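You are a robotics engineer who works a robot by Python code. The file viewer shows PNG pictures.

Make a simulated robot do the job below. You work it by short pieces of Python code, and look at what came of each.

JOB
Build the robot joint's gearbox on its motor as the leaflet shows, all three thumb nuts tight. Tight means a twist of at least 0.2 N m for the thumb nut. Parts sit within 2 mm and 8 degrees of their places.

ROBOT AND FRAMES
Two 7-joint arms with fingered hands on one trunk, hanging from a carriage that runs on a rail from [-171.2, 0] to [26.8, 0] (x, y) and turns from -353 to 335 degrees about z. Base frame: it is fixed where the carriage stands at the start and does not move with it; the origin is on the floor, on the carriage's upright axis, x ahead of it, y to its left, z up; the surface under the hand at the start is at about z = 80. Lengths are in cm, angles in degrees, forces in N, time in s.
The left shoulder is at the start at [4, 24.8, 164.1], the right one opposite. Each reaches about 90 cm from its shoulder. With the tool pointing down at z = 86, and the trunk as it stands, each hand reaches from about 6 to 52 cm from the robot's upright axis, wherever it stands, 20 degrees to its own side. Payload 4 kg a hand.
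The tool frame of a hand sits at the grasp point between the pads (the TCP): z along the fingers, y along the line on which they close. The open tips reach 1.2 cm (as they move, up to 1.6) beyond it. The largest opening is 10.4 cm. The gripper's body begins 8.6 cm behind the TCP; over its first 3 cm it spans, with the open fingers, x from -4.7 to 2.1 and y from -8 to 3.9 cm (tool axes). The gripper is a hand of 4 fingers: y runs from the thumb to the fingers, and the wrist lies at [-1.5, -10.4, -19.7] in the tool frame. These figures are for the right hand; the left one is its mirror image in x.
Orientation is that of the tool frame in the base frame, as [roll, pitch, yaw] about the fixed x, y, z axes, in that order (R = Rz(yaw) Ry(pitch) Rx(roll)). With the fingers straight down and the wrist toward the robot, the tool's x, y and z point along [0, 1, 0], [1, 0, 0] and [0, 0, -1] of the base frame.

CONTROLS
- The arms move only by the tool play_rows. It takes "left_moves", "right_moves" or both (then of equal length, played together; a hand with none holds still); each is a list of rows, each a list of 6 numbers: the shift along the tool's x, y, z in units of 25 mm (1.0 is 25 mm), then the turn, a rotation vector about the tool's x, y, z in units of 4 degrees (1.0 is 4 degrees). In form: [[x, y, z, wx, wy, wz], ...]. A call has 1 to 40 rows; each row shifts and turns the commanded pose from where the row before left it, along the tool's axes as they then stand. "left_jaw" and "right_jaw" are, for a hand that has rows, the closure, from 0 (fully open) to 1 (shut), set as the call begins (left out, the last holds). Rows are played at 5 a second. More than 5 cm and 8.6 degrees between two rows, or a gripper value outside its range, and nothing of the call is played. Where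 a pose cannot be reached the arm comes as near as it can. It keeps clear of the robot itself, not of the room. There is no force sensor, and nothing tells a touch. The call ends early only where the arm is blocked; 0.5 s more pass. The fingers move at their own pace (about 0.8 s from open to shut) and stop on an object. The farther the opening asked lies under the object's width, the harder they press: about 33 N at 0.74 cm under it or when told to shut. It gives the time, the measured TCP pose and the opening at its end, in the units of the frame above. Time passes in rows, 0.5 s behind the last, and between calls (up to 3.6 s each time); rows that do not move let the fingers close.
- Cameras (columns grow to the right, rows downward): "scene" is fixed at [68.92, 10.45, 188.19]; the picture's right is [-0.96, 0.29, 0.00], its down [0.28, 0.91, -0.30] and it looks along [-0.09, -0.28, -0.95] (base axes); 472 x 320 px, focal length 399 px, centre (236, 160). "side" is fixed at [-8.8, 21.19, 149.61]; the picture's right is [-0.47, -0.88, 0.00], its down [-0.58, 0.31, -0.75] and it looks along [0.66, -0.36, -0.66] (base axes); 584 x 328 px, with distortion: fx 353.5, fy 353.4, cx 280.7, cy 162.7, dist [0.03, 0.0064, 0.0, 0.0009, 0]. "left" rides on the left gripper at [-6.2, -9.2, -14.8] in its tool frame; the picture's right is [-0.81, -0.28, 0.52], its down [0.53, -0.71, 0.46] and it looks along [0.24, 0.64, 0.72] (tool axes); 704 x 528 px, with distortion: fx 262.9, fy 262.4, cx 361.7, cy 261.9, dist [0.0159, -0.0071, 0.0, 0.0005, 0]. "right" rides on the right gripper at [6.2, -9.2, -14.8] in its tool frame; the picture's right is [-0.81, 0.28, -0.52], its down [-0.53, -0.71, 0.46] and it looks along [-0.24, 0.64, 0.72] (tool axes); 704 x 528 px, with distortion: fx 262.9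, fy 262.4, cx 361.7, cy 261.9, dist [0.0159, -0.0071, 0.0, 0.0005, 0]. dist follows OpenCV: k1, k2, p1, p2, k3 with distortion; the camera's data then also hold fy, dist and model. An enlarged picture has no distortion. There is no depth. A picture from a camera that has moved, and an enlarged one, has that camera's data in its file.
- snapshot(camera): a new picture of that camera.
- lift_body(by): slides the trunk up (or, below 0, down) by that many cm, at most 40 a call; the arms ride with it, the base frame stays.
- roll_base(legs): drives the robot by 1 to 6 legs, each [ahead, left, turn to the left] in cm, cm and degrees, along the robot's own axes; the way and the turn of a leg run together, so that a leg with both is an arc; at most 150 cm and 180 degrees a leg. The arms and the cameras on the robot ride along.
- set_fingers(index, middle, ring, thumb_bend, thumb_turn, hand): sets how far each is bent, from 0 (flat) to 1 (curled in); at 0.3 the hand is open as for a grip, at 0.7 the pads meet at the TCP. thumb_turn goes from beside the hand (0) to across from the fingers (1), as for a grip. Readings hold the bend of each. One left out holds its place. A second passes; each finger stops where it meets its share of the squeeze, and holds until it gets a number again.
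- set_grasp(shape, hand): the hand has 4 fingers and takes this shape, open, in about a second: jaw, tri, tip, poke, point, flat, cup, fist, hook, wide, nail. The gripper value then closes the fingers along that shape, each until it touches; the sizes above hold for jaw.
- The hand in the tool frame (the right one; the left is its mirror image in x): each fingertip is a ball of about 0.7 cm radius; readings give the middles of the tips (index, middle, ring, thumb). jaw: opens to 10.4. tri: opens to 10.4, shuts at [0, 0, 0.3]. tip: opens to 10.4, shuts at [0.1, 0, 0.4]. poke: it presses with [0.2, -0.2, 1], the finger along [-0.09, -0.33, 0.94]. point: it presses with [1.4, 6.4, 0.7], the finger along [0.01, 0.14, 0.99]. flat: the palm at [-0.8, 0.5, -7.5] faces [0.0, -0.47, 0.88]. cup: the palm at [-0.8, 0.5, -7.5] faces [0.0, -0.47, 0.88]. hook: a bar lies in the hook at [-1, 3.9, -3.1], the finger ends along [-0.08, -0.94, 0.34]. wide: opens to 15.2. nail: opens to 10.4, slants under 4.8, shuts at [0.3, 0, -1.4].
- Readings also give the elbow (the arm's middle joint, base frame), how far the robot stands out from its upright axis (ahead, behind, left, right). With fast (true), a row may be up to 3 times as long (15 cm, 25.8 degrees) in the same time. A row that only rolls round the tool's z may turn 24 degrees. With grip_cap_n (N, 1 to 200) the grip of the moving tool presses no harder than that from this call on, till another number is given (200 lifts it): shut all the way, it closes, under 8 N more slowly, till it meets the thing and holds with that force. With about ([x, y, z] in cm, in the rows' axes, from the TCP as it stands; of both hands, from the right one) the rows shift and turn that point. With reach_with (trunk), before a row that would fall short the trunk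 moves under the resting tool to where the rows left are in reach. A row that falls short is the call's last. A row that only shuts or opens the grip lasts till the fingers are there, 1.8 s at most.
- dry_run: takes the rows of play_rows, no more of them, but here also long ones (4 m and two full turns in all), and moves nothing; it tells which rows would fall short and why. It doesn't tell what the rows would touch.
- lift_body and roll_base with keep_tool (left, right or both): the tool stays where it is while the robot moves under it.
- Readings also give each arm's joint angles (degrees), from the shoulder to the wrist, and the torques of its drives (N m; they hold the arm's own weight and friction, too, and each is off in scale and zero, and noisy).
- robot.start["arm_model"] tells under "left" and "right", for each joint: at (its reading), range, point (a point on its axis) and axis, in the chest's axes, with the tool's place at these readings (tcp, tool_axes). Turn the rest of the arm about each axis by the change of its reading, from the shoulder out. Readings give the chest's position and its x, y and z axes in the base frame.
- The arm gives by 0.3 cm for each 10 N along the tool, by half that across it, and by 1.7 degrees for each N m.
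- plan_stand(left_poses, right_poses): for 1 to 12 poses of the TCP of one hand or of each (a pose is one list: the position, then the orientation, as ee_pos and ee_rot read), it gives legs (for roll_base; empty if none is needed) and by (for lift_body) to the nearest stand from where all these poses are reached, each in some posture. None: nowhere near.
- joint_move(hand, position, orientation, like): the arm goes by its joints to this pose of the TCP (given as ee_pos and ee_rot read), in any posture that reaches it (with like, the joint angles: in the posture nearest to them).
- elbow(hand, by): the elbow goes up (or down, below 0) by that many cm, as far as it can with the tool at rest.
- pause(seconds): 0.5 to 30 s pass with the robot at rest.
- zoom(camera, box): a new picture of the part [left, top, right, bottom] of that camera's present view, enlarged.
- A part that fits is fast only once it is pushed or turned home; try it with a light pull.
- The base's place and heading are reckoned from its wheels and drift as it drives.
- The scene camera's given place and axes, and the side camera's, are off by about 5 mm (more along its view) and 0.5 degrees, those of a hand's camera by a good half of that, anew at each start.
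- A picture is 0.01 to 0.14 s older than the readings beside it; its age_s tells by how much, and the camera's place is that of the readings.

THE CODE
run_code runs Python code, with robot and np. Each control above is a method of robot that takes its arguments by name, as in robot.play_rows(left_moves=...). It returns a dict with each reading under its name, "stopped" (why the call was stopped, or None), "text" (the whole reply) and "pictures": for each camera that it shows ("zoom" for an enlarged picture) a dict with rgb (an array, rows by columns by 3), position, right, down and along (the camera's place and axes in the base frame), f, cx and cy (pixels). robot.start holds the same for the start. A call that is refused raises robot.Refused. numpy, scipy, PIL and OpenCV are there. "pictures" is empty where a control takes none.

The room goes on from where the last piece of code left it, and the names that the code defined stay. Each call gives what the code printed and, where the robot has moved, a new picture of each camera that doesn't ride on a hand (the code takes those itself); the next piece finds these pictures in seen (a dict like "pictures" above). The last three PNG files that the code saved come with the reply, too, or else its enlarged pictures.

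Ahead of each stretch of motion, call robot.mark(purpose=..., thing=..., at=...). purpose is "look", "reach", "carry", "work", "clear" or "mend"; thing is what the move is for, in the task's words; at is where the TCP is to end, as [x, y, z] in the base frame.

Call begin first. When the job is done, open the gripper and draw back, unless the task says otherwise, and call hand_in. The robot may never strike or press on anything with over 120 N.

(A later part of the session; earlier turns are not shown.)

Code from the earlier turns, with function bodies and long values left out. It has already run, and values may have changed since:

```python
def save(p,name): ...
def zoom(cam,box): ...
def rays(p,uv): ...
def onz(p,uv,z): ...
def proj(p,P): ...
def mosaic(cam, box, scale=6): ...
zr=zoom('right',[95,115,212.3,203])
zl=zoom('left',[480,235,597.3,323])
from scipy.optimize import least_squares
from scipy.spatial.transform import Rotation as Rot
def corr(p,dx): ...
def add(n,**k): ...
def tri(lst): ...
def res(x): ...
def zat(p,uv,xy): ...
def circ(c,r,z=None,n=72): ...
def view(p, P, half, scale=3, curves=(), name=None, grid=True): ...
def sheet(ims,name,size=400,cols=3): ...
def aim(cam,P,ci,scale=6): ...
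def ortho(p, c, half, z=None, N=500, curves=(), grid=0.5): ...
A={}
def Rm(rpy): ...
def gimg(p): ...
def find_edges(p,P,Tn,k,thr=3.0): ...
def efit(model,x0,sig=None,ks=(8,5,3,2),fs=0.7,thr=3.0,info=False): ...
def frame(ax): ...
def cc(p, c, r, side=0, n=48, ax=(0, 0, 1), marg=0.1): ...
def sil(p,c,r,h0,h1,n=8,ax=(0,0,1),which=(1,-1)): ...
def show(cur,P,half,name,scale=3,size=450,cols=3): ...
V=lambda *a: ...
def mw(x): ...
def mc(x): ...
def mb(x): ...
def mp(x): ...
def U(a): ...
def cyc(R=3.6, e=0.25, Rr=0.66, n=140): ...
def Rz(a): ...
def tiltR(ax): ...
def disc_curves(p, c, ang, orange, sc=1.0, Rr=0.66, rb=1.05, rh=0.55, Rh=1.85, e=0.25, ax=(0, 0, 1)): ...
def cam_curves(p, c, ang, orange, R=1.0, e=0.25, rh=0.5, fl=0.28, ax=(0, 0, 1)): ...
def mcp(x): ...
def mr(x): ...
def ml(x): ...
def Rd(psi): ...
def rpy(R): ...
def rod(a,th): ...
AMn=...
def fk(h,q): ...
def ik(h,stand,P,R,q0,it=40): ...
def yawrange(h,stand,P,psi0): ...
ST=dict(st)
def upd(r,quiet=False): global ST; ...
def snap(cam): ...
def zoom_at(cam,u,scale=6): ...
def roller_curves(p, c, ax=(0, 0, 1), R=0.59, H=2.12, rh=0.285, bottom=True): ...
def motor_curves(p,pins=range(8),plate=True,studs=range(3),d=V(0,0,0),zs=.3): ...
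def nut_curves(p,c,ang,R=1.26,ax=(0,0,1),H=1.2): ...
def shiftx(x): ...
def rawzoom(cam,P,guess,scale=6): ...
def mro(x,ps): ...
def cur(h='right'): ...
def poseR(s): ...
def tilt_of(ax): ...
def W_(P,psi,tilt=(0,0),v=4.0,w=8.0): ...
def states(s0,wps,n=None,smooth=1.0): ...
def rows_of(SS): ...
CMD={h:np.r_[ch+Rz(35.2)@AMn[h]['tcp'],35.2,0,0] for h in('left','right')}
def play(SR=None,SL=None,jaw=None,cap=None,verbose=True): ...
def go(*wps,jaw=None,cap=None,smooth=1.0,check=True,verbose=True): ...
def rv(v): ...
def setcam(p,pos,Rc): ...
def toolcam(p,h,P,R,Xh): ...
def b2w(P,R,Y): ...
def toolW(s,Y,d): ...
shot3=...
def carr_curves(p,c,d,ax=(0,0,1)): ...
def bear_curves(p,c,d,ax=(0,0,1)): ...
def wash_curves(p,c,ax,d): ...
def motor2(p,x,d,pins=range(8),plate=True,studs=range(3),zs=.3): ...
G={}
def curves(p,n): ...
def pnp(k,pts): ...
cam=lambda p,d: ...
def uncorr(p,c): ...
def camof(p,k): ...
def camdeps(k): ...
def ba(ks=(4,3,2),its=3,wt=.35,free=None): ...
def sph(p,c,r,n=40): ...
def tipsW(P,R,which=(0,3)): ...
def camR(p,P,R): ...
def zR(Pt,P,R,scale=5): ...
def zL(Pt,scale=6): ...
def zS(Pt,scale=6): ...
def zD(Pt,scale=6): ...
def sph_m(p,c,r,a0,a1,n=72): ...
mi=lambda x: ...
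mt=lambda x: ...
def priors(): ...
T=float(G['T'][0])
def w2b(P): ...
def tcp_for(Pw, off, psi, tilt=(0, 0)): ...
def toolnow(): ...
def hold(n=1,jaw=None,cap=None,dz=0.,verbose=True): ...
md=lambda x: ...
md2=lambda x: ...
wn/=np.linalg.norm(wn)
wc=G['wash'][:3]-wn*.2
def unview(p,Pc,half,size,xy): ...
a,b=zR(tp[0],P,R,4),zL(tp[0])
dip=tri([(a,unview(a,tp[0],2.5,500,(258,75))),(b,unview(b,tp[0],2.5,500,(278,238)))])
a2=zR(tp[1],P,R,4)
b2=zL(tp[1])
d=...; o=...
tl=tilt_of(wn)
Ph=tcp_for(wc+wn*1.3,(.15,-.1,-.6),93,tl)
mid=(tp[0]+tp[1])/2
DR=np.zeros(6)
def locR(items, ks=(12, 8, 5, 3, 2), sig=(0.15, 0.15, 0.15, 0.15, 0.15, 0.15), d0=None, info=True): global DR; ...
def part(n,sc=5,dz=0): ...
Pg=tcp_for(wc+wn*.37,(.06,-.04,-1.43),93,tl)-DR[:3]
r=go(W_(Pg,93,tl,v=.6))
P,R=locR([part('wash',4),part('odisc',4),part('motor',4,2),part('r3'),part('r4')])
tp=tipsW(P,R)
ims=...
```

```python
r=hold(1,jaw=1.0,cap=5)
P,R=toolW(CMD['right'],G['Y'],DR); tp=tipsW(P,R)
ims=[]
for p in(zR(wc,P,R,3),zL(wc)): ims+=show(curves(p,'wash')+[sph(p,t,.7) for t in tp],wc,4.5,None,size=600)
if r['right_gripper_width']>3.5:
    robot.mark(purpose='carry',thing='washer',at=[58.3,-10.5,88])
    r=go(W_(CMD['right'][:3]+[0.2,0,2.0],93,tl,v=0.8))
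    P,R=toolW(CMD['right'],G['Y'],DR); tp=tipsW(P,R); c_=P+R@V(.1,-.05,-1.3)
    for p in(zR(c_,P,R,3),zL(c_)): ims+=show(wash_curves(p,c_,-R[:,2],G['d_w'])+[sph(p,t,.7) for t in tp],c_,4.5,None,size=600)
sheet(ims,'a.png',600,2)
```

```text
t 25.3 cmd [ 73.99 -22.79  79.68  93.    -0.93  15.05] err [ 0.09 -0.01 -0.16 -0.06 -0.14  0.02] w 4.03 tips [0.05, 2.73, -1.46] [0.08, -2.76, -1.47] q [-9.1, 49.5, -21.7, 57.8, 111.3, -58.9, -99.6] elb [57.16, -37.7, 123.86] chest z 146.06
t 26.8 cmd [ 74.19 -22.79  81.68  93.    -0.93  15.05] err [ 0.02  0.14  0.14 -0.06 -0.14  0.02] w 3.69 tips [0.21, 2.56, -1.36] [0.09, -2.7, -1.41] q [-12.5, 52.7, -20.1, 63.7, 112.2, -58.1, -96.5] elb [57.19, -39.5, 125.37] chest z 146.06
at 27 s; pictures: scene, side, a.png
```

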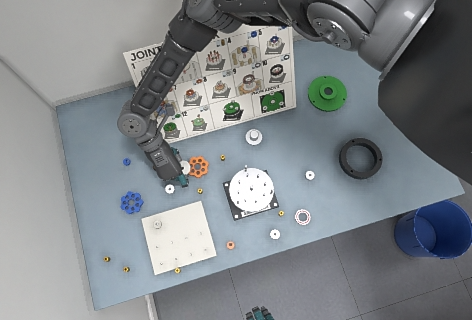

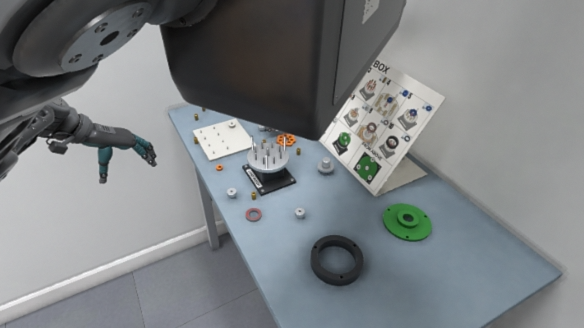

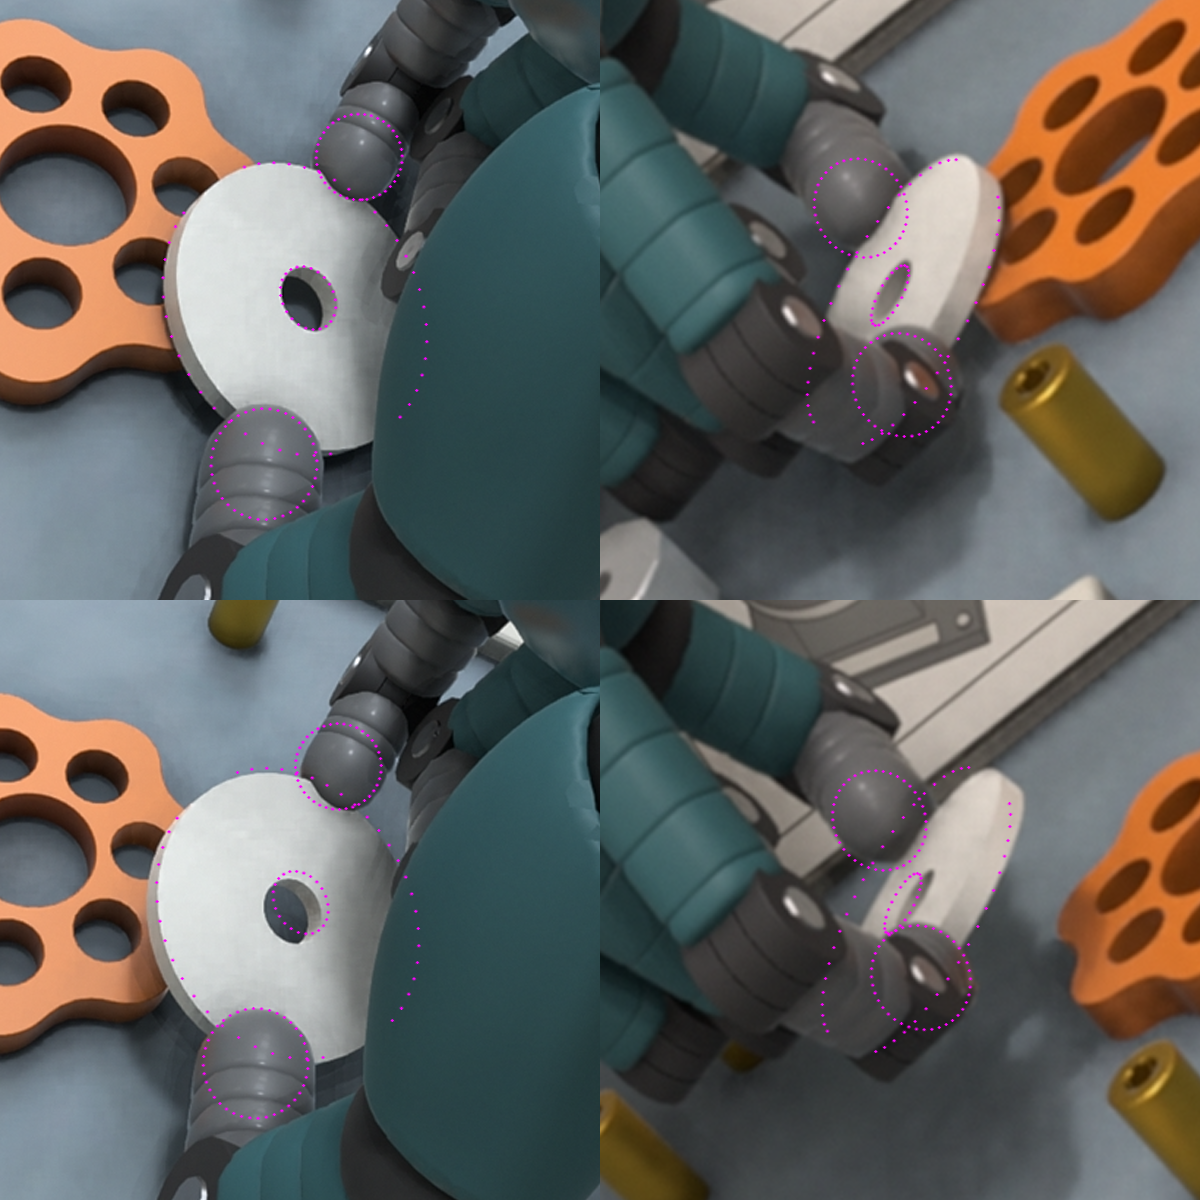

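```python
def locL(items,ks=(6,4,3,2),info=True):
    zs=[zL(Pt,sc) for Pt,sc,f in items]; g0=G['L1'].copy()
    def md(d):
        G['L1']=d; return sum([f(camof(z,'L1')) for z,(Pt,sc,f) in zip(zs,items)],[])
    d=efit(md,g0,[.1,.1,.15,.08,.08,.08],ks=ks,info=info); G['L1']=d; locL.last=md(d)
    if info: print('L1',np.round(d,3))
def nrm(v): v=np.array(v,float); return v/np.linalg.norm(v)
def held(model,x0,sig,P,R,pics,ks=(12,8,5,3,2),name='a.png',half=3.5,extra=None,thr=3.0):
    # x: place (3) and axis slopes (2) in the tool frame, then the turn about it (as a world angle)
    def W(x): return P+R@x[:3],R@nrm(V(x[3],x[4],-1))
    md=lambda x:sum([model(p,*W(x),*x[5:]) for p in pics],[])
    x=efit(md,x0,sig,ks=ks,info=True,thr=thr); c,ax=W(x)
    print('in tool',np.round(x,3),'world',np.round(c,3),'tilt',np.round(np.degrees(ax[:2]),2))
    if name: show(md(x)+(extra or []),c,half,name,size=650,cols=3 if len(pics)!=4 else 2)
    return x,c,ax
locL([part('motor',6,2),part('r5',6),part('bear',6),part('n3',6),part('ocam',6)])
P,R=locR([part('odisc',4),part('motor',4,2),part('r3'),part('r4')]); c_=P+R@V(.2,-.05,-1.1)
wm=lambda p,c,ax:wash_curves(p,c,ax,G['d_w'])
xh,c,ax=held(wm,[.2,-.05,-1.1,0,0],[.4,.4,.4,.2,.2],P,R,[zR(c_,P,R,3),zL(c_),zS(c_)])
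# shaft
def shaft_curves(p,x):
    c=G['motor'][:3]; return [sil(p,c,x[0],.2,2.0,14,which=w) for w in ((1,),(-1,))]
ps=[camof(A['motor'][2],'R0'),camof(A['motor'][3],'L0'),camof(shot3['motor'],'R3')]
M=G['motor'][:3].copy()
for p,uv in((ps[0],(383,277)),(ps[1],(317,232))): pass
print('shaft top',zat(camof(zr,'R0'),(383,277),M+[.08,0,0])-M[2],zat(camof(zl,'L0'),(317,231),M+[.08,0,0])-M[2],'pin top',zat(camof(zr,'R0'),(408,413),M+3.605*U(225))-M[2],'stud',zat(camof(zr,'R0'),(74,227),M+5.156*U(150))-M[2])
```

```text
n 571 of 601 med 0.19 inl 0.95 sd [0.019 0.008 0.017 0.027 0.025 0.031]
L1 [-0.028 -0.058 -0.059 -0.309 -0.128  0.021]
  n 567 of 635 med 0.3 inl 0.95 sd [0.002 0.004 0.008 0.026 0.024 0.016]
DR [-0.11   0.008  0.017 -0.007 -0.003 -0.137]
  n 148 of 197 med 0.14 inl 0.95 sd [0.005 0.005 0.005 0.005 0.004]
in tool [ 0.109 -0.14  -1.13   0.018 -0.1  ] world [ 74.277 -22.84   82.818] tilt [14.09 -4.85]
shaft top 2.648052272289547 2.734320131149431 pin top 2.3479218627799696 stud 4.673200003477092
at 27 s; pictures: a.png
```

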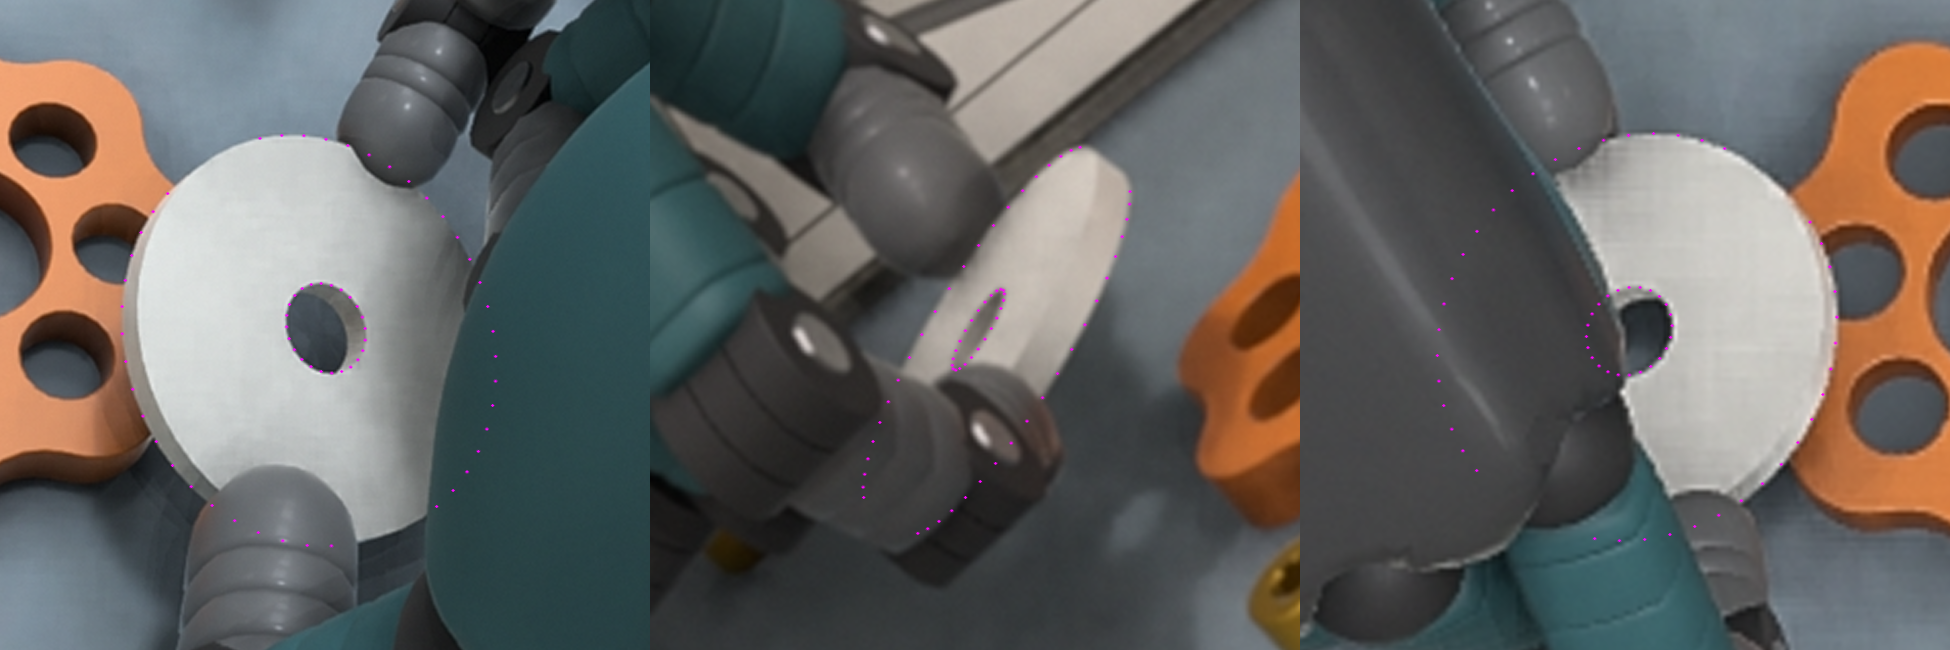

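```python
def level(axt,psi,target=(0,0,1)):
    f=lambda t:(poseR(np.r_[0,0,0,psi,t])@nrm(axt)-nrm(target))[:2]
    return least_squares(f,[0.,0.]).x
def place_wp(Pw,xh,psi,v=4,w=8,d=None,lev=1.):
    tl=level(V(xh[3],xh[4],-1),psi)*lev
    return W_(tcp_for(Pw,xh[:3],psi,tl)-(0 if d is None else d[:3]),psi,tl,v,w)
s=CMD['right']
wp=place_wp(M+[0,0,3.7],xh,112.5,v=1.5)
r=go(W_(V(71.5,-21,93.5),100,s[4:]*.6,v=3),W_(wp[0][:3]+[0,0,3.8],112.5,wp[0][4:],v=3),wp)
locL([part('motor',6,2),part('r5',6),part('bear',6),part('n3',6),part('ocam',6)])
def mot(sc=3,dz=2,**k): return (M+[0,0,dz],sc,lambda p:motor2(p,G['motor'],G['d_m'],**k))
P,R=locR([mot(2.5,1),part('r5'),part('n3'),part('bear'),part('n2')]); c_=P+R@xh[:3]
pics_=[zR(c_,P,R,3),zL(c_),zD(c_)]
xh,c,ax=held(wm,xh,[.4,.4,.4,.2,.2],P,R,pics_,half=6.5,extra=sum([motor2(p,G['motor'],G['d_m']) for p in pics_],[]))
print('offset from the shaft',c-M)
```

```text
t 30.3 cmd [ 58.37 -10.53  90.1  112.5   -5.66  -1.23] err [-0.05 -0.    0.09  0.04  0.15 -0.08] w 3.66 tips [0.18, 2.44, -1.37] [0.14, -2.69, -1.48] q [-30.8, 66.4, -26.8, 117.9, 66.4, -33.4, -55.2] elb [57.1, -44.95, 132.24] chest z 146.08
  n 540 of 601 med 0.2 inl 0.94 sd [0.021 0.009 0.017 0.029 0.027 0.035]
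L1 [-0.006 -0.074 -0.057 -0.305 -0.139  0.016]
  n 427 of 553 med 0.13 inl 0.95 sd [0.003 0.008 0.016 0.032 0.028 0.019]
DR [-0.062  0.003  0.089  0.096 -0.037  0.009]
  n 125 of 198 med 0.26 inl 0.93 sd [0.005 0.006 0.005 0.004 0.003]
in tool [ 0.097 -0.156 -1.104  0.025 -0.11 ] world [ 58.257 -10.534  91.304] tilt [-0.18 -0.75]
offset from the shaft [-0.04471218 -0.01106228  3.76471976]
at 30 s; pictures: scene, side, a.png
```

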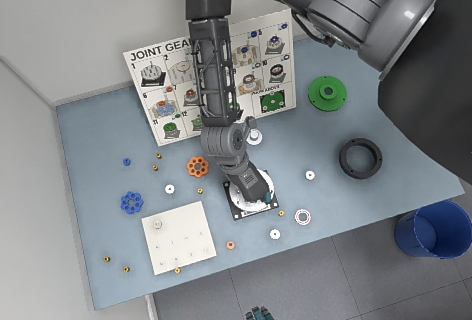

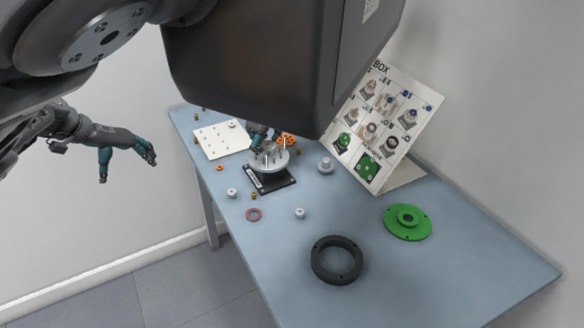

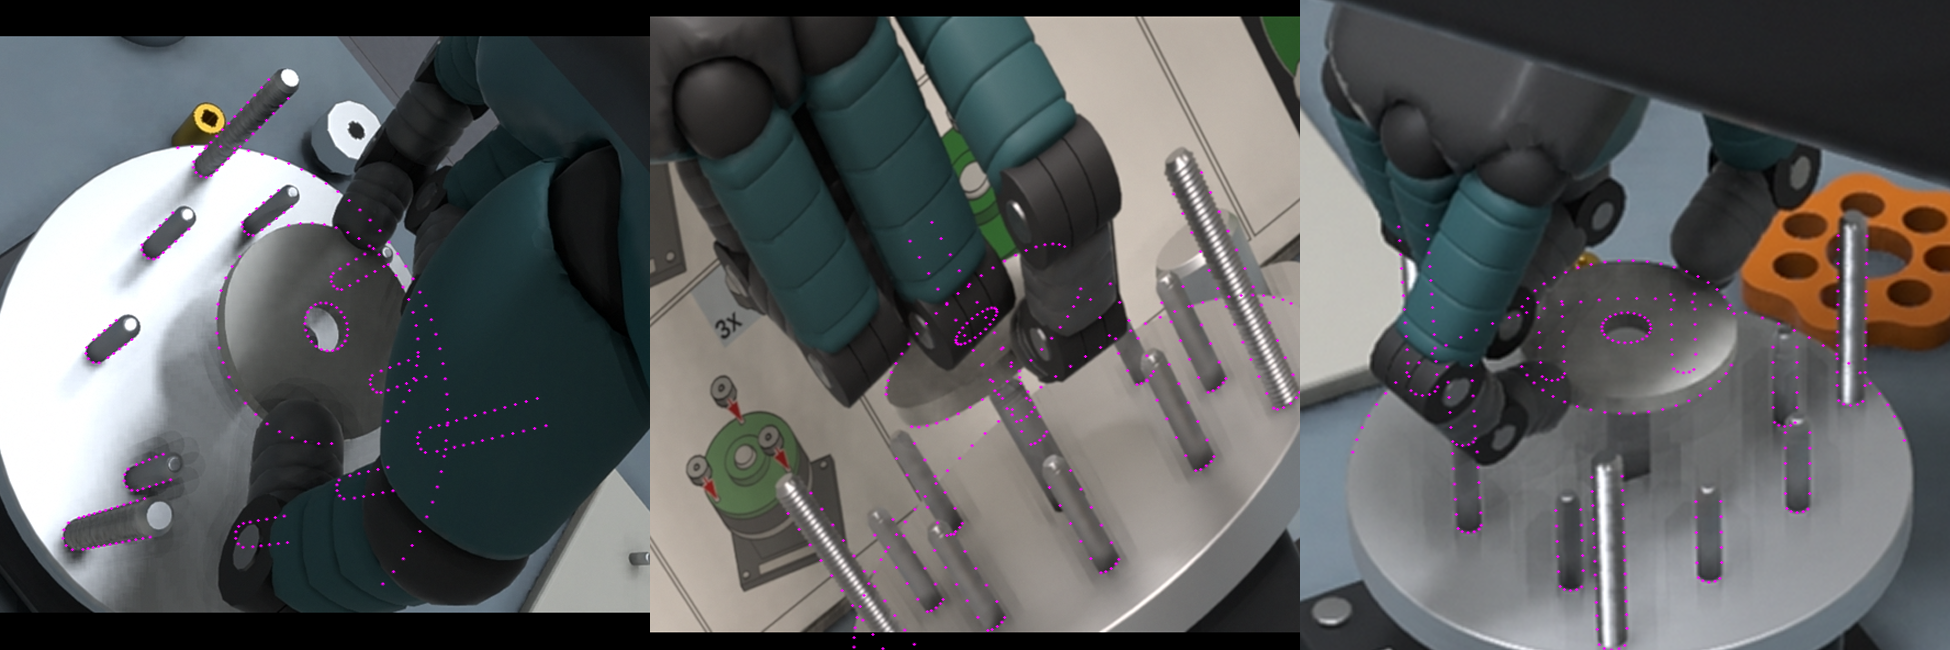

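```python
def shift(dv,v=1.0,psi=None,tilt=None,w=4):
    s=CMD['right']; return W_(s[:3]+np.array(dv,float),s[3] if psi is None else psi,s[4:] if tilt is None else tilt,v,w)
e=M+[0,0,2.15]-c
r=go(shift([e[0],e[1],-.3],v=.5),shift(e,v=.4),smooth=.5)
P,R=locR([mot(2.5,1),part('r5'),part('n3'),part('bear'),part('n2')],d0=DR); c_=P+R@xh[:3]
pics_=[zR(c_,P,R,3),zL(c_),zD(c_)]
xh2,c,ax=held(wm,xh,[.4,.4,.4,.2,.2],P,R,pics_,half=4.5)
print('offset from the shaft',c-M)
```

```text
t 31.8 cmd [ 58.41 -10.52  88.48 112.5   -5.66  -1.23] err [ 0.06  0.03 -0.03  0.04  0.15 -0.08] w 3.67 tips [0.18, 2.44, -1.37] [0.14, -2.69, -1.48] q [-29.0, 63.9, -28.5, 114.7, 66.9, -33.5, -58.1] elb [56.18, -44.57, 131.13] chest z 146.08
  n 416 of 553 med 0.13 inl 0.95 sd [0.003 0.008 0.015 0.03  0.028 0.019]
DR [-0.083 -0.064  0.054  0.144 -0.002  0.012]
  n 125 of 198 med 0.28 inl 0.87 sd [0.006 0.006 0.006 0.005 0.004]
in tool [ 0.091 -0.151 -1.112  0.037 -0.113] world [ 58.286 -10.584  89.662] tilt [-0.71 -1.23]
offset from the shaft [-0.01627827 -0.06130007  2.12189223]
at 32 s; pictures: scene, side, a.png
```

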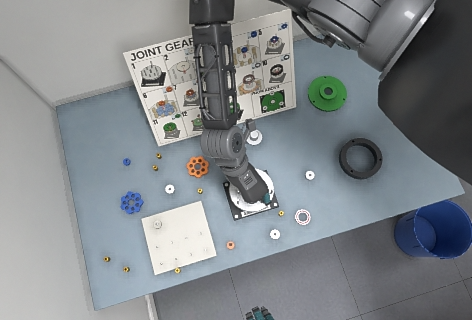

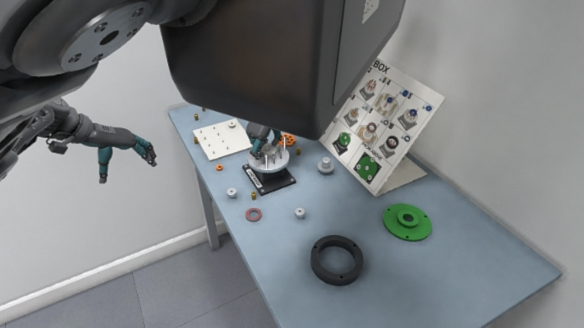

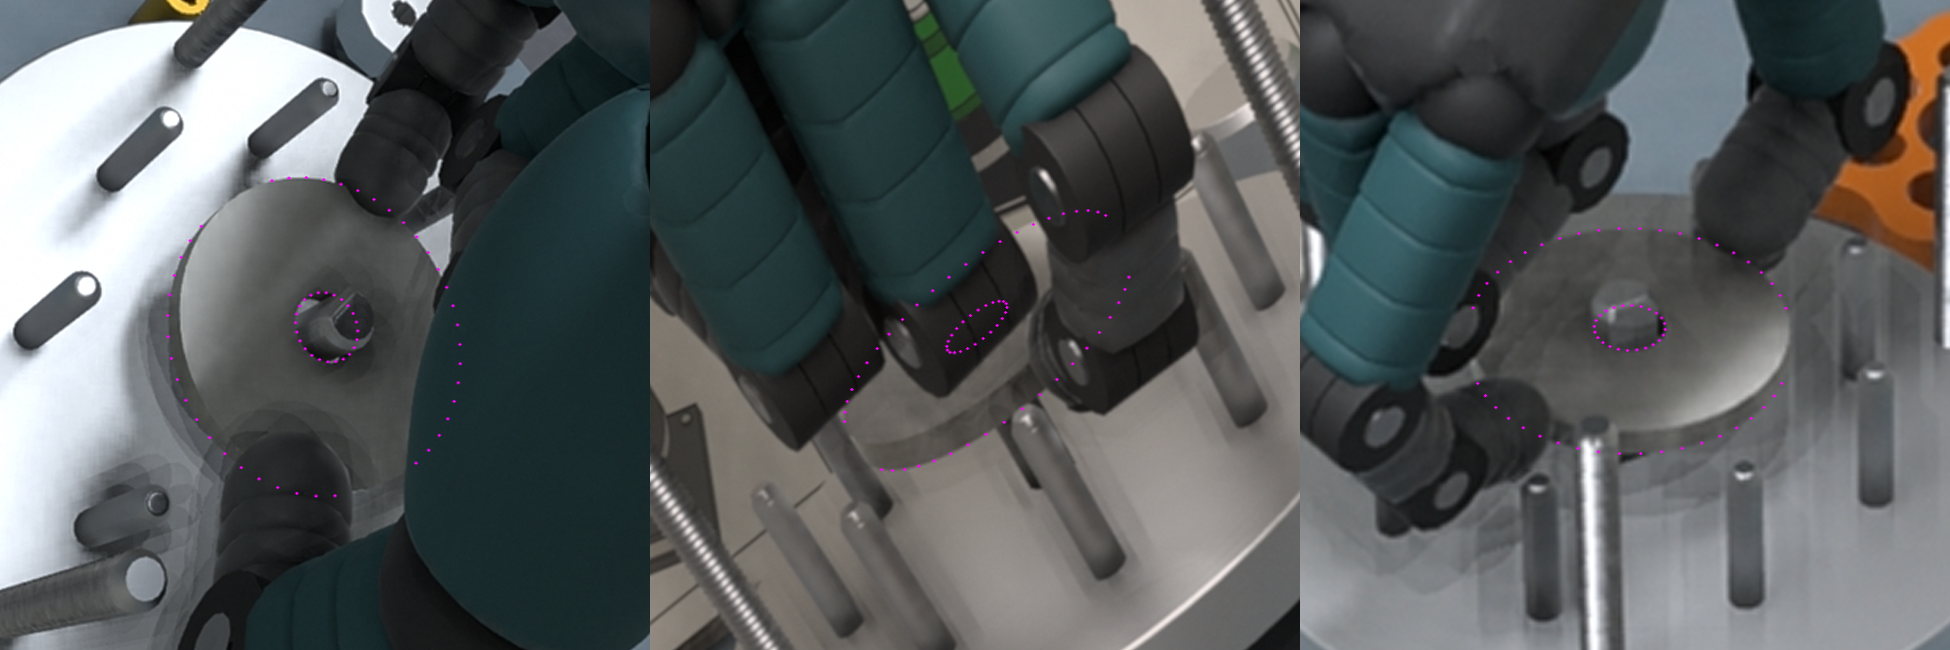

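```python
robot.mark(purpose='clear',thing='washer',at=[58.4,-10.5,95])
r=hold(1,jaw=0.545,cap=20)
ims=[]
P,R=toolW(CMD['right'],G['Y'],DR)
for p in(zR(M,P,R,3),zL(M+[0,0,1]),zD(M+[0,0,1])): ims+=show(wash_curves(p,M+[0,0,.4],(0,0,1),G['d_w']),M+[0,0,1],5,None,size=500)
sheet(ims,'a.png',500,3)
```

```text
t 33.1 cmd [ 58.41 -10.52  88.48 112.5   -5.66  -1.23] err [ 0.08  0.01 -0.    0.04  0.15 -0.08] w 4.86 tips [0.18, 3.13, -1.46] [0.01, -3.07, -1.38] q [-29.1, 63.9, -28.5, 114.8, 66.9, -33.5, -58.0] elb [56.4, -44.44, 130.72] chest z 146.08
at 33 s; pictures: scene, side, a.png
```

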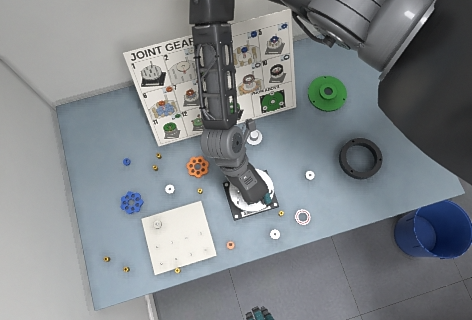

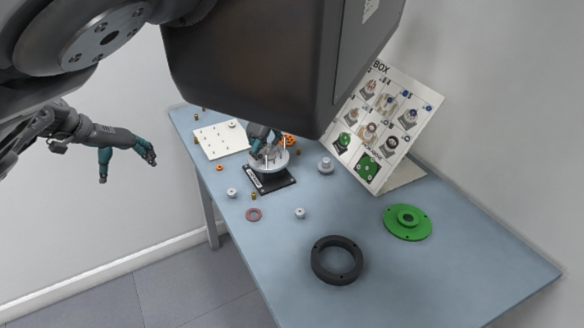

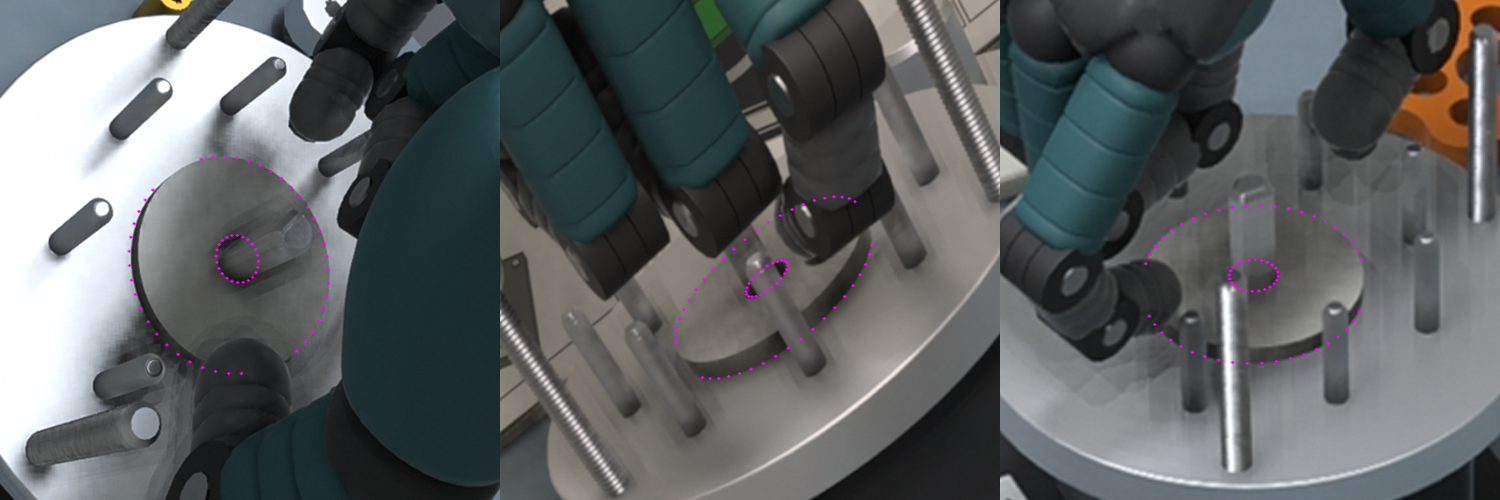

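```python
s=CMD['right']; r3=G['r3']
Ph=tcp_for(r3,(0,0,0),95)
r=go(W_(s[:3]+[0,0,5.5],112.5,s[4:],v=2.5),W_(V(Ph[0],Ph[1],95),95,v=3.5))
robot.mark(purpose='reach',thing='roller',at=list(Ph))
r=upd(robot.set_grasp(shape='tri',hand='right'))
r=go(W_(V(Ph[0],Ph[1],92),95,v=1.2),W_(Ph+[0,0,2.0],95,v=2.5),jaw=.74,cap=20)
print(r['right_fingertips'],r['right_bend'])
P,R=locR([mot(3,1),part('r3',6),part('carr',5,-2),part('odisc',4),part('r4')]); tp=tipsW(P,R,(0,1,3)); mid=P+R@V(0,0,.4)
ims=[]
for p in(zR(mid,P,R,3),zL(mid),zD(mid),zS(mid)): ims+=show(curves(p,'r3')+[sph(p,t,.7) for t in tp],mid-[0,0,1],4.5,None,size=600)
sheet(ims,'a.png',600,2)
```

```text
t 36.5 cmd [ 62.64 -22.98  95.    95.     0.     0.  ] err [-0.06 -0.03 -0.03  0.2  -0.2  -0.02] w 4.86 tips [0.18, 3.13, -1.46] [0.13, -3.18, -1.44] q [58.5, 101.6, -128.8, 116.9, 165.0, -13.6, -135.9] elb [59.03, -47.03, 146.62] chest z 146.09
right hand would fall short: row 4, 5, 6, 7, 8 (row 4: joint 3, 5 at its end (1 is at the shoulder); short by 1.8 cm and 0.0 degrees; another posture of the arm reaches the last pose; with reach_with the robot looks for a place from which the rows are in reach)
right fingertips at the last pose, as now bent (base frame): [[61.3, -17.3, 83.8], [63.0, -17.3, 83.7], [65.2, -23.4, 89.7], [63.1, -28.7, 83.9]]
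Traceback (most recent call last):
  File "code36", line 7, in <module>
    r=go(W_(V(Ph[0],Ph[1],92),95,v=1.2),W_(Ph+[0,0,2.0],95,v=2.5),jaw=.74,cap=20)
  File "code17", line 24, in go
    if not t.startswith('every row'): print(t); raise RuntimeError('not in reach')
                                                ^^^^^^^^^^^^^^^^^^^^^^^^^^^^^^^^^^
RuntimeError: not in reach
at 37 s; pictures: scene, side
```

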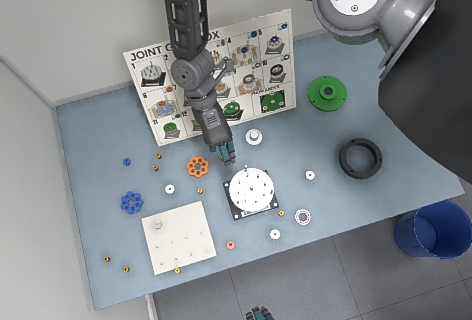

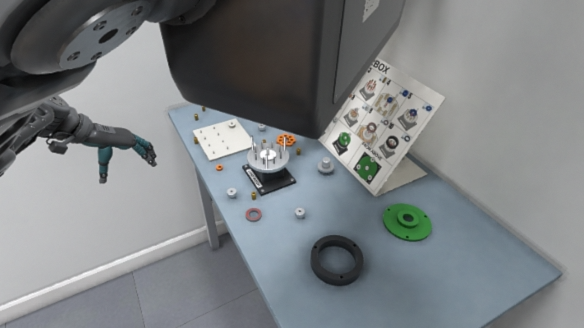

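```python
STAND=(26.51,35.2,146.1)
def swivel_family(s,q0,stand=None,step=3,n=60):
    # follow the arm's self-motion both ways from q0
    stand=stand or STAND; h='right'; Rc=Rz(stand[1]); c=V(stand[0],0,stand[2]); Pl=Rc.T@(s[:3]-c); Rl=Rc.T@poseR(s)
    def proj_(q):
        for k in range(30):
            p,Rq,pts,axs=fk(h,q); e=np.r_[Pl-p,30*Rot.from_matrix(Rl@Rq.T).as_rotvec()]
            J=np.vstack([np.cross(axs,p-pts).T,30*axs.T])
            if np.linalg.norm(e)<1e-2: break
            dq=J.T@np.linalg.solve(J@J.T+1e-2*np.eye(6),e); q=q+np.degrees(dq*min(1,.3/np.abs(dq).max()))
        return q,np.linalg.svd(J)[2][-1],c+pts@Rc.T,np.linalg.norm(e)
    q,nv,pts,e=proj_(np.array(q0,float)); out=[(q,pts)]
    if e>.1: return []
    for sg in(1,-1):
        qq=q; v=nv*sg; L=[]
        for i in range(n):
            qq,v2,pts,e=proj_(qq+v*step*3); v=v2*np.sign(v2@v); L.append((qq,pts))
        out=out+L if sg==1 else L[::-1]+out
    return out
rg=AMn['right']['rg']
for q,pts in swivel_family(CMD['right'],ST['right_joint angles'],n=36)[::2]:
    print(np.round(q).astype(int),np.round(pts[3]).astype(int),'ok' if np.all((q>rg[:,0])&(q<rg[:,1])) else '')
d=robot.dry_run(right_moves=[[0,0,.2,0,0,0]]); print(d.keys())
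```

```text
[-112  181  -44  117  305 -100 -195] [ 69  -3 132] 
[-105  172  -38  117  297  -91 -200] [ 72  -6 136] 
[ -98  163  -33  117  290  -82 -205] [ 75 -10 139] 
[ -91  153  -30  117  283  -71 -208] [ 76 -15 143] 
[ -85  143  -27  117  277  -60 -210] [ 77 -21 146] 
[ -78  132  -25  117  270  -50 -211] [ 76 -26 148] 
[ -70  122  -25  117  262  -40 -210] [ 74 -32 149] 
[ -61  114  -28  117  253  -31 -206] [ 71 -36 149] 
[ -51  108  -34  117  244  -25 -201] [ 69 -39 149] 
[ -40  104  -42  117  235  -21 -195] [ 67 -41 149] 
[ -29  102  -51  117  227  -19 -189] [ 66 -42 149] 
[ -17  100  -61  117  220  -17 -184] [ 65 -43 149] 
[  -6   99  -71  117  213  -16 -178] [ 64 -44 148] 
[   6   99  -82  117  206  -15 -172] [ 63 -44 148] 
[  17   99  -92  117  199  -14 -166] [ 62 -45 148] 
[  28   99 -102  117  192  -14 -159] [ 62 -45 148] 
[  39  100 -112  117  184  -14 -152] [ 61 -46 147] 
[  49  100 -121  117  175  -14 -145] [ 60 -46 147] 
[  59  102 -129  117  165  -14 -136] [ 59 -47 147] 
[  67  103 -136  117  155  -15 -127] [ 58 -48 146] ok
[  76  106 -142  117  144  -16 -118] [ 56 -48 145] ok
[  83  109 -147  117  132  -19 -108] [ 55 -49 145] 
[  91  114 -152  117  121  -23 -100] [ 52 -49 143] 
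[  98  121 -154  117  110  -29  -93] [ 49 -50 141] 
[ 106  129 -155  117  100  -38  -89] [ 44 -50 138] 
[ 113  139 -154  117   92  -48  -87] [ 40 -48 134] 
[ 119  150 -151  117   84  -59  -88] [ 36 -45 131] 
[ 126  160 -148  117   78  -70  -90] [ 33 -42 127] 
[ 132  169 -143  117   71  -80  -93] [ 31 -37 123] 
[ 140  178 -138  117   64  -90  -97] [ 30 -32 120] 
[ 147  186 -132  117   56  -99 -102] [ 31 -26 118] 
[ 156  192 -125  117   48 -107 -108] [ 32 -21 116] 
[ 164  197 -117  117   39 -113 -115] [ 34 -16 115] 
[ 173  201 -110  117   30 -118 -123] [ 37 -12 115] 
[ 182  203 -101  117   20 -121 -131] [ 40  -9 115] 
[ 191  204  -93  117   10 -123 -140] [ 43  -6 116] 
[ 200  204  -85  117    0 -124 -149] [ 46  -3 117] 
dict_keys(['stopped', 'text', 'every row is in reach', 'right fingertips at the last pose, as now bent (base frame)', 'pictures'])
at 37 s; pictures: scene, side
```

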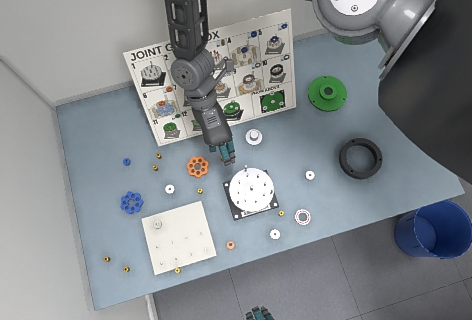

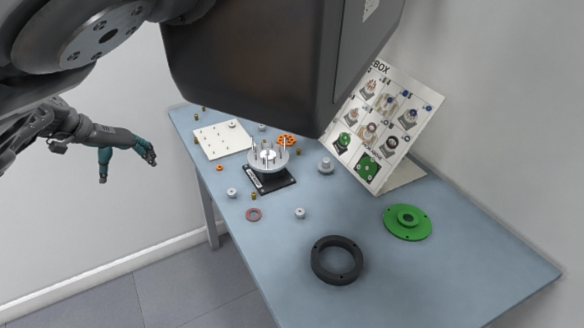

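```python
def ik3(s,stand,q3,q0):
    h='right'; Rc=Rz(stand[1]); c=V(stand[0],0,stand[2]); Pl=Rc.T@(s[:3]-c); Rl=Rc.T@poseR(s); q=np.array(q0,float); q[2]=q3; ix=[0,1,3,4,5,6]
    for k in range(40):
        p,Rq,pts,axs=fk(h,q); e=np.r_[Pl-p,30*Rot.from_matrix(Rl@Rq.T).as_rotvec()]
        if np.linalg.norm(e)<2e-2: break
        J=np.vstack([np.cross(axs,p-pts).T,30*axs.T])[:,ix]
        dq=J.T@np.linalg.solve(J@J.T+1e-1*np.eye(6),e); q[ix]+=np.degrees(dq*min(1,.3/np.abs(dq).max())); q[3]=max(q[3],5)
    return q,np.linalg.norm(e),c+pts@Rc.T
def survey(stand,q3=-20):
    print('stand',stand)
    for n,P,psis in[('motor95',(58.3,-10.5,95),(-45,0,30,60,90,120,150)),('r3 hi',(62.7,-22.9,95),(30,90)),('r3',(62.7,-22.9,82),(30,90)),('r8',(99.7,-5.1,82),(15,)),('bcam',(88.8,-30,80),(-60,0)),('r5',(52,-3,82),(40,)),('carr',(52.4,-26,84),(0,45)),('ring',(25.4,-11.2,82),(0,)),('lid',(26.7,-33.2,82),(0,-45))]:
        for ps in psis:
            q=AMn['right']['at'].copy()
            for a in np.linspace(stand[1],ps,4): q,e,pts=ik3(np.r_[P,a,0,0],stand,q3,q)
            print('  ',n,ps,np.round(q).astype(int),np.round(pts[3]).astype(int),'' if e<.1 else 'X','' if np.all((q>rg[:,0])&(q<rg[:,1])) else 'LIM')
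for stand in[(26.5,35.2,146),(26.5,20,138),(26.5,12,134)]: survey(stand)
```

```text
stand (26.5, 35.2, 146)
   motor95 -45 [-42  13 -20 129 -40 -95 104] [ 32 -34 120]  
   motor95 0 [-52  35 -20 134 -35 -68  86] [ 38 -44 127]  
   motor95 30 [-54  57 -20 135 -29 -51  81] [ 48 -47 133]  
   motor95 60 [-53  75 -20 132 -26 -31  73] [ 57 -47 138]  
   motor95 90 [-48  82 -20 128  12 -12  23] [ 61 -45 140]  
   motor95 120 [-37  77 -20 123  86 -30 -72] [ 60 -45 138]  
   motor95 150 [-26  64 -20 119  83 -63 -95] [ 57 -44 131]  
   r3 hi 30 [-73 105 -20 129 -46 -59 143] [ 69 -39 145]  LIM
   r3 hi 90 [-70 114 -20 118 -95 -33 144] [ 75 -27 146] X LIM
   r3 30 [-51  56 -20 103 -52 -26 110] [ 48 -47 132]  
   r3 90 [ -44   63  -20   93 -223  -19  241] [ 53 -46 133]  LIM
   r8 15 [ 20  28 -20  47  19 -29  27] [ 63 -22 120]  
   bcam -60 [ -3  43 -20  66   6 -64 114] [ 57 -34 121]  
   bcam 0 [-17  53 -20  69   5 -20  77] [ 56 -40 126]  
   r5 40 [-46  16 -20 108 -34 -28  45] [ 32 -37 122]  
   carr 0 [-64  44 -20 111 -54 -49 123] [ 40 -47 133]  
   carr 45 [-66  58 -20 107 -83 -27 126] [ 47 -49 136]  
   ring 0 [ -72  -13  -20   87 -120  -42  136] [ 16 -28 134]  LIM
   lid 0 [ -76   15  -20   83 -112  -48  160] [ 24 -41 136]  LIM
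   lid -45 [-75   9 -20  90 -76 -56 162] [ 21 -39 135]  LIM
stand (26.5, 20, 138)
   motor95 -45 [-44 -21 -20 136 -62 -78  65] [ 17 -17 114]  
   motor95 0 [-43  21 -20 144 -28 -72  52] [ 25 -39 114]  
   motor95 30 [-39  54 -20 145  -6 -59  50] [ 38 -50 121]  LIM
   motor95 60 [-34  73 -20 142  18 -38  29] [ 46 -52 128]  
   motor95 90 [-25  74 -20 136  62 -38 -28] [ 48 -52 128]  
   motor95 120 [-15  61 -20 128  79 -65 -67] [ 47 -49 121]  
   motor95 150 [ -6  44 -20 122  75 -97 -90] [ 47 -42 114]  
   r3 hi 30 [-63 144 -20 140 -37 -60 158] [ 66 -37 147] X 
   r3 hi 90 [-54 137 -20 126 -93 -28 154] [ 62 -43 148] X 
   r3 30 [-42  67 -20 118 -16 -28  73] [ 42 -52 126]  
   r3 90 [-30  69 -20 106  99 -31 -81] [ 45 -51 125]  
   r8 15 [ 31  15 -20  49  14 -41  15] [ 59 -22 112]  
   bcam -60 [ 10  33 -20  73  -2 -76  97] [ 52 -35 111]  
   bcam 0 [ -1  48 -20  80  22 -36  43] [ 49 -43 115]  
   r5 40 [-45  11 -20 122 -10 -39   6] [ 21 -34 113]  
   carr 0 [-61  63 -20 129 -39 -55 108] [ 37 -53 128]  
   carr 45 [-64  85 -20 124 -59 -30 112] [ 48 -53 134]  
   ring 0 [ -87  -10  -20  109 -125  -28  125] [  7 -26 133]  LIM
   lid 0 [-87  37 -20 108 -97 -48 142] [ 20 -48 134]  LIM
   lid -45 [-85  25 -20 114 -70 -60 147] [ 16 -44 132]  LIM
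stand (26.5, 12, 134)
   motor95 -45 [-47 -43 -20 137 -75 -64  46] [ 17 -12 110] X LIM
   motor95 0 [-42  -1 -20 146 -28 -72  23] [ 16 -26 108]  LIM
   motor95 30 [-30  42 -20 148   5 -68  29] [ 30 -46 111]  LIM
   motor95 60 [-22  61 -20 144  35 -53   7] [ 38 -51 117]  
   motor95 90 [-13  59 -20 136  65 -60 -36] [ 40 -50 116]  
   motor95 120 [ -4  45 -20 128  75 -86 -66] [ 42 -45 110]  
   motor95 150 [   3   29  -20  121   70 -115  -90] [ 43 -37 105]  
   r3 hi 30 [-36 116 -20 143 -13 -36 110] [ 52 -50 143]  
   r3 hi 90 [-21 100 -20 127 -63  28 108] [ 46 -54 137]  
   r3 30 [-34  66 -20 123   6 -31  48] [ 36 -53 120]  
   r3 90 [-19  63 -20 109  88 -46 -72] [ 39 -52 118]  
   r8 15 [ 38   6 -20  45  11 -44  10] [ 58 -21 110]  
   bcam -60 [ 17  25 -20  73  -8 -80  88] [ 50 -33 106]  
   bcam 0 [  8  40 -20  81  23 -44  30] [ 46 -42 109]  
   r5 40 [-45   4 -20 127  -3 -47 -13] [ 15 -29 109]  
   carr 0 [-55  70 -20 136 -29 -56  99] [ 34 -55 125]  
   carr 45 [-57  96 -20 131 -47 -29 105] [ 46 -54 133]  
   ring 0 [ -93   -9  -20  119 -128  -21  119] [  3 -24 133]  LIM
   lid 0 [-92  53 -20 120 -87 -53 135] [ 21 -53 132]  LIM
   lid -45 [-88  37 -20 125 -66 -65 141] [ 14 -47 130]  LIM
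at 37 s; pictures: none, as the robot has not moved
```

```python
def survey(stand,q3=-20,items=None):
    print('stand',stand)
    for n,P,psis in items or [('motor95',(58.3,-10.5,95),(-45,0,30,60,90,120)),('motor90',(58.3,-10.5,90),(30,60,90)),('r3 hi',(62.7,-22.9,95),(30,90)),('r3',(62.7,-22.9,82),(30,90)),('r8',(99.7,-5.1,82),(15,)),('r6',(82.6,3.2,82),(15,)),('r1',(80,-29,82),(0,)),('bcam',(88.8,-30,80),(-60,0)),('r5',(52,-3,82),(40,)),('carr',(52.4,-26,84),(0,)),('ring',(25.4,-11.2,82),(0,)),('lid',(26.7,-33.2,82),(-30,))]:
        for ps in psis:
            q=AMn['right']['at'].copy()
            for a in np.linspace(stand[1],ps,4): q,e,pts=ik3(np.r_[P,a,0,0],stand,q3,q)
            print('  ',n,ps,np.round(q).astype(int),np.round(pts[3]).astype(int),'' if e<.1 else 'X','' if np.all((q>rg[:,0])&(q<rg[:,1])) else 'LIM')
survey((26.5,35.2,146),10); survey((26.5,35.2,157),-20); survey((14,35.2,146),-20); survey((18,35.2,138),-10)
```

```text
stand (26.5, 35.2, 146)
   motor95 -45 [-48 -59  10 129 -64 -39  61] [ 19  -2 132]  LIM
   motor95 0 [-58 -41  10 134 -11 -32  -2] [ 16 -12 130]  LIM
   motor95 30 [-60 -14  10 135  14 -38 -20] [ 19 -27 128]  
   motor95 60 [-60  13  10 132  37 -40 -35] [ 28 -39 128]  
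   motor95 90 [-56  30  10 128  59 -49 -60] [ 36 -44 128]  
   motor95 120 [-44  28  10 123  65 -74 -86] [ 39 -41 124]  
   motor90 30 [-56 -12  10 125  14 -32 -19] [ 20 -27 126]  
   motor90 60 [-55   7  10 123  41 -39 -47] [ 27 -36 125]  
   motor90 90 [-49  18  10 119  58 -54 -72] [ 33 -39 124]  
   r3 hi 30 [-89  72  10 129 -55 -37 124] [ 46 -50 141] X LIM
   r3 hi 90 [-73  66  10 116 -96  15 119] [ 57 -48 142] X LIM
   r3 30 [-55  19  10 103  28 -14  -3] [ 32 -41 126]  
   r3 90 [-47  34  10  93  90 -45 -98] [ 40 -43 126]  
   r8 15 [ 18  15  10  47   9 -32   3] [ 60 -18 117]  
   r6 15 [ -4  -5  10  81 -15 -39  17] [ 43 -16 114]  
   r1 0 [-37  32  10  89   5 -27  50] [ 43 -41 123]  
   bcam -60 [ -5  23  10  66 -15 -63  94] [ 52 -29 116]  
   bcam 0 [-19  33  10  69  21 -25  28] [ 49 -36 119]  
   r5 40 [-50 -27  10 108  27 -25 -57] [ 19 -18 125]  LIM
   carr 0 [-68   0  10 111 -41 -16  72] [ 21 -35 131]  LIM
   ring 0 [ -75  -44   10   87  169  -29 -178] [ 13 -13 137]  LIM
   lid -30 [-78 -20  10  87  47  27  -4] [ 14 -26 137]  LIM
stand (26.5, 35.2, 157)
   motor95 -45 [-36  11 -20 108 -40 -82 113] [ 33 -32 129]  
   motor95 0 [-45  24 -20 112 -41 -54  89] [ 35 -39 134]  
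   motor95 30 [-47  36 -20 113 -34 -35  71] [ 40 -43 136]  
   motor95 60 [-45  46 -20 111  -7 -17  34] [ 46 -45 139]  
   motor95 90 [-39  51 -20 107  65 -21 -54] [ 49 -45 139]  
   motor95 120 [-31  49 -20 103  79 -44 -88] [ 51 -43 137]  
   motor90 30 [-42  29 -20 101 -39 -28  72] [ 39 -40 134]  
   motor90 60 [-40  38 -20  99   4 -12  16] [ 43 -42 135]  
   motor90 90 [-35  42 -20  96  74 -23 -71] [ 46 -42 135]  
   r3 hi 30 [-54  61 -20 107 -50 -30 112] [ 50 -48 145]  
   r3 hi 90 [ -47   69  -20   97 -212  -16  234] [ 55 -47 146]  LIM
   r3 30 [-36  35 -20  75 -85 -12 128] [ 43 -40 133]  
   r3 90 [ -26   40  -20   63 -238  -33  235] [ 49 -39 133]  LIM
   r8 15 [ 33  17 -20  19  27  -5  10] [ 67 -10 135] X 
   r6 15 [  9  11 -20  46 -26 -24  64] [ 53 -18 126]  
   r1 0 [ -17   38  -20   58  328  -15 -257] [ 51 -37 131]  LIM
   bcam -60 [1014  -82  -20    5 1023 -264 -134] [ 23   7 154] X LIM
   bcam 0 [  13   29  -20   12  171   -7 -113] [ 59 -27 129] X LIM
   r5 40 [-34  10 -20  80 -56 -16  67] [ 34 -31 129]  
   carr 0 [-49  28 -20  85 -68 -36 128] [ 36 -41 136]  
   ring 0 [ -49  -11  -20   55 -119  -49  149] [ 22 -25 134]  
   lid -30 [-55   4 -20  56 -96 -51 174] [ 25 -33 136]  LIM
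stand (14, 35.2, 146)
   motor95 -45 [ -21   33  -20  121  -14 -101  109] [ 35 -36 119]  
   motor95 0 [-33  54 -20 127 -11 -69  91] [ 40 -44 128]  
   motor95 30 [-37  71 -20 126  -8 -44  83] [ 45 -45 135]  
   motor95 60 [-37  81 -20 121   1 -19  61] [ 49 -45 139]  
   motor95 90 [-31  80 -20 114  93 -18 -52] [ 49 -44 139]  
   motor95 120 [-19  70 -20 106 101 -48 -86] [ 48 -43 134]  
   motor90 30 [-35  58 -20 117 -10 -39  72] [ 40 -45 130]  
   motor90 60 [-34  66 -20 112  18 -18  31] [ 44 -45 133]  
   motor90 90 [-27  66 -20 105  88 -26 -59] [ 45 -44 132]  
   r3 hi 30 [-70 124 -20 118 -43 -50 165] [ 61 -31 149]  LIM
   r3 hi 90 [ -55  109  -20  101 -140  -27  196] [ 57 -38 149]  LIM
   r3 30 [-36  60 -20  93 -27 -16  92] [ 41 -45 130]  
   r3 90 [-24  59 -20  76 -57  36  74] [ 44 -43 129]  
   r8 15 [ 58  18 -20   5  38  -5  -9] [ 59 -11 129] X 
   r6 15 [ 18  21 -20  55   2 -36  40] [ 47 -20 118]  
   r1 0 [-12  53 -20  67  16 -22  65] [ 45 -39 126]  
   bcam -60 [ 28  32 -20  22   2 -49  96] [ 56 -18 125] X 
   bcam 0 [ 17  40 -20  27  62 -15  -2] [ 52 -29 123]  
   r5 40 [-31  29 -20 103 -11 -32  40] [ 30 -37 120]  
   carr 0 [-52  58 -20 108 -34 -46 120] [ 37 -47 133]  
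   ring 0 [-65  -2 -20 101 -87 -40 111] [  7 -33 130]  
   lid -30 [-71  26 -20 101 -64 -56 147] [ 17 -44 134]  LIM
stand (18, 35.2, 138)
   motor95 -45 [ -31   13  -10  137  -33 -105   87] [ 28 -31 109]  
   motor95 0 [-45  55 -10 144 -10 -79  88] [ 42 -46 122]  
   motor95 30 [-58 113 -10 143 -16 -59 126] [ 63 -36 142]  
   motor95 60 [-64 137 -10 140 -67 -46 162] [ 64 -33 144] X 
   motor95 90 [-59 130 -10 131 -82 -26 152] [ 62 -36 143] X 
   motor95 120 [ -43  108  -10  123 -227  -20  266] [ 62 -36 145] X LIM
   motor90 30 [-51  70 -10 135 -12 -49  83] [ 47 -47 128]  
   motor90 60 [-57  99 -10 130 -28 -29 101] [ 59 -41 138]  
   motor90 90 [-61 119 -10 124 -78 -19 141] [ 64 -33 143]  
   r3 hi 30 [-72 112 -10 143 -70 -67 144] [ 67 -27 140] X LIM
   r3 hi 90 [-54 100 -10 121 -90  -7 137] [ 64 -33 142] X 
   r3 30 [-61  81 -10 113 -39 -31 120] [ 51 -46 133]  
   r3 90 [ -53   83  -10   99 -199  -20  235] [ 53 -45 133]  LIM
   r8 15 [ 33  26 -10  38  24 -35   7] [ 59 -19 115]  
   r6 15 [  5  20 -10  83   1 -53  35] [ 46 -23 108]  
   r1 0 [-35  70 -10  92   9 -30  89] [ 50 -45 127]  
   bcam -60 [  4  43 -10  64   7 -70  98] [ 52 -33 114]  
   bcam 0 [-12  56 -10  70  32 -27  45] [ 50 -40 119]  
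   r5 40 [-45  19 -10 122  -7 -39  22] [ 25 -37 114]  
   carr 0 [-73  71 -10 126 -36 -58 129] [ 45 -49 132]  LIM
   ring 0 [ -88  -31  -10  114 -137  -17  135] [  3 -20 134]  LIM
   lid -30 [-89  13 -10 113 -77 -47 144] [ 13 -42 135]  LIM
at 37 s; pictures: none, as the robot has not moved
```

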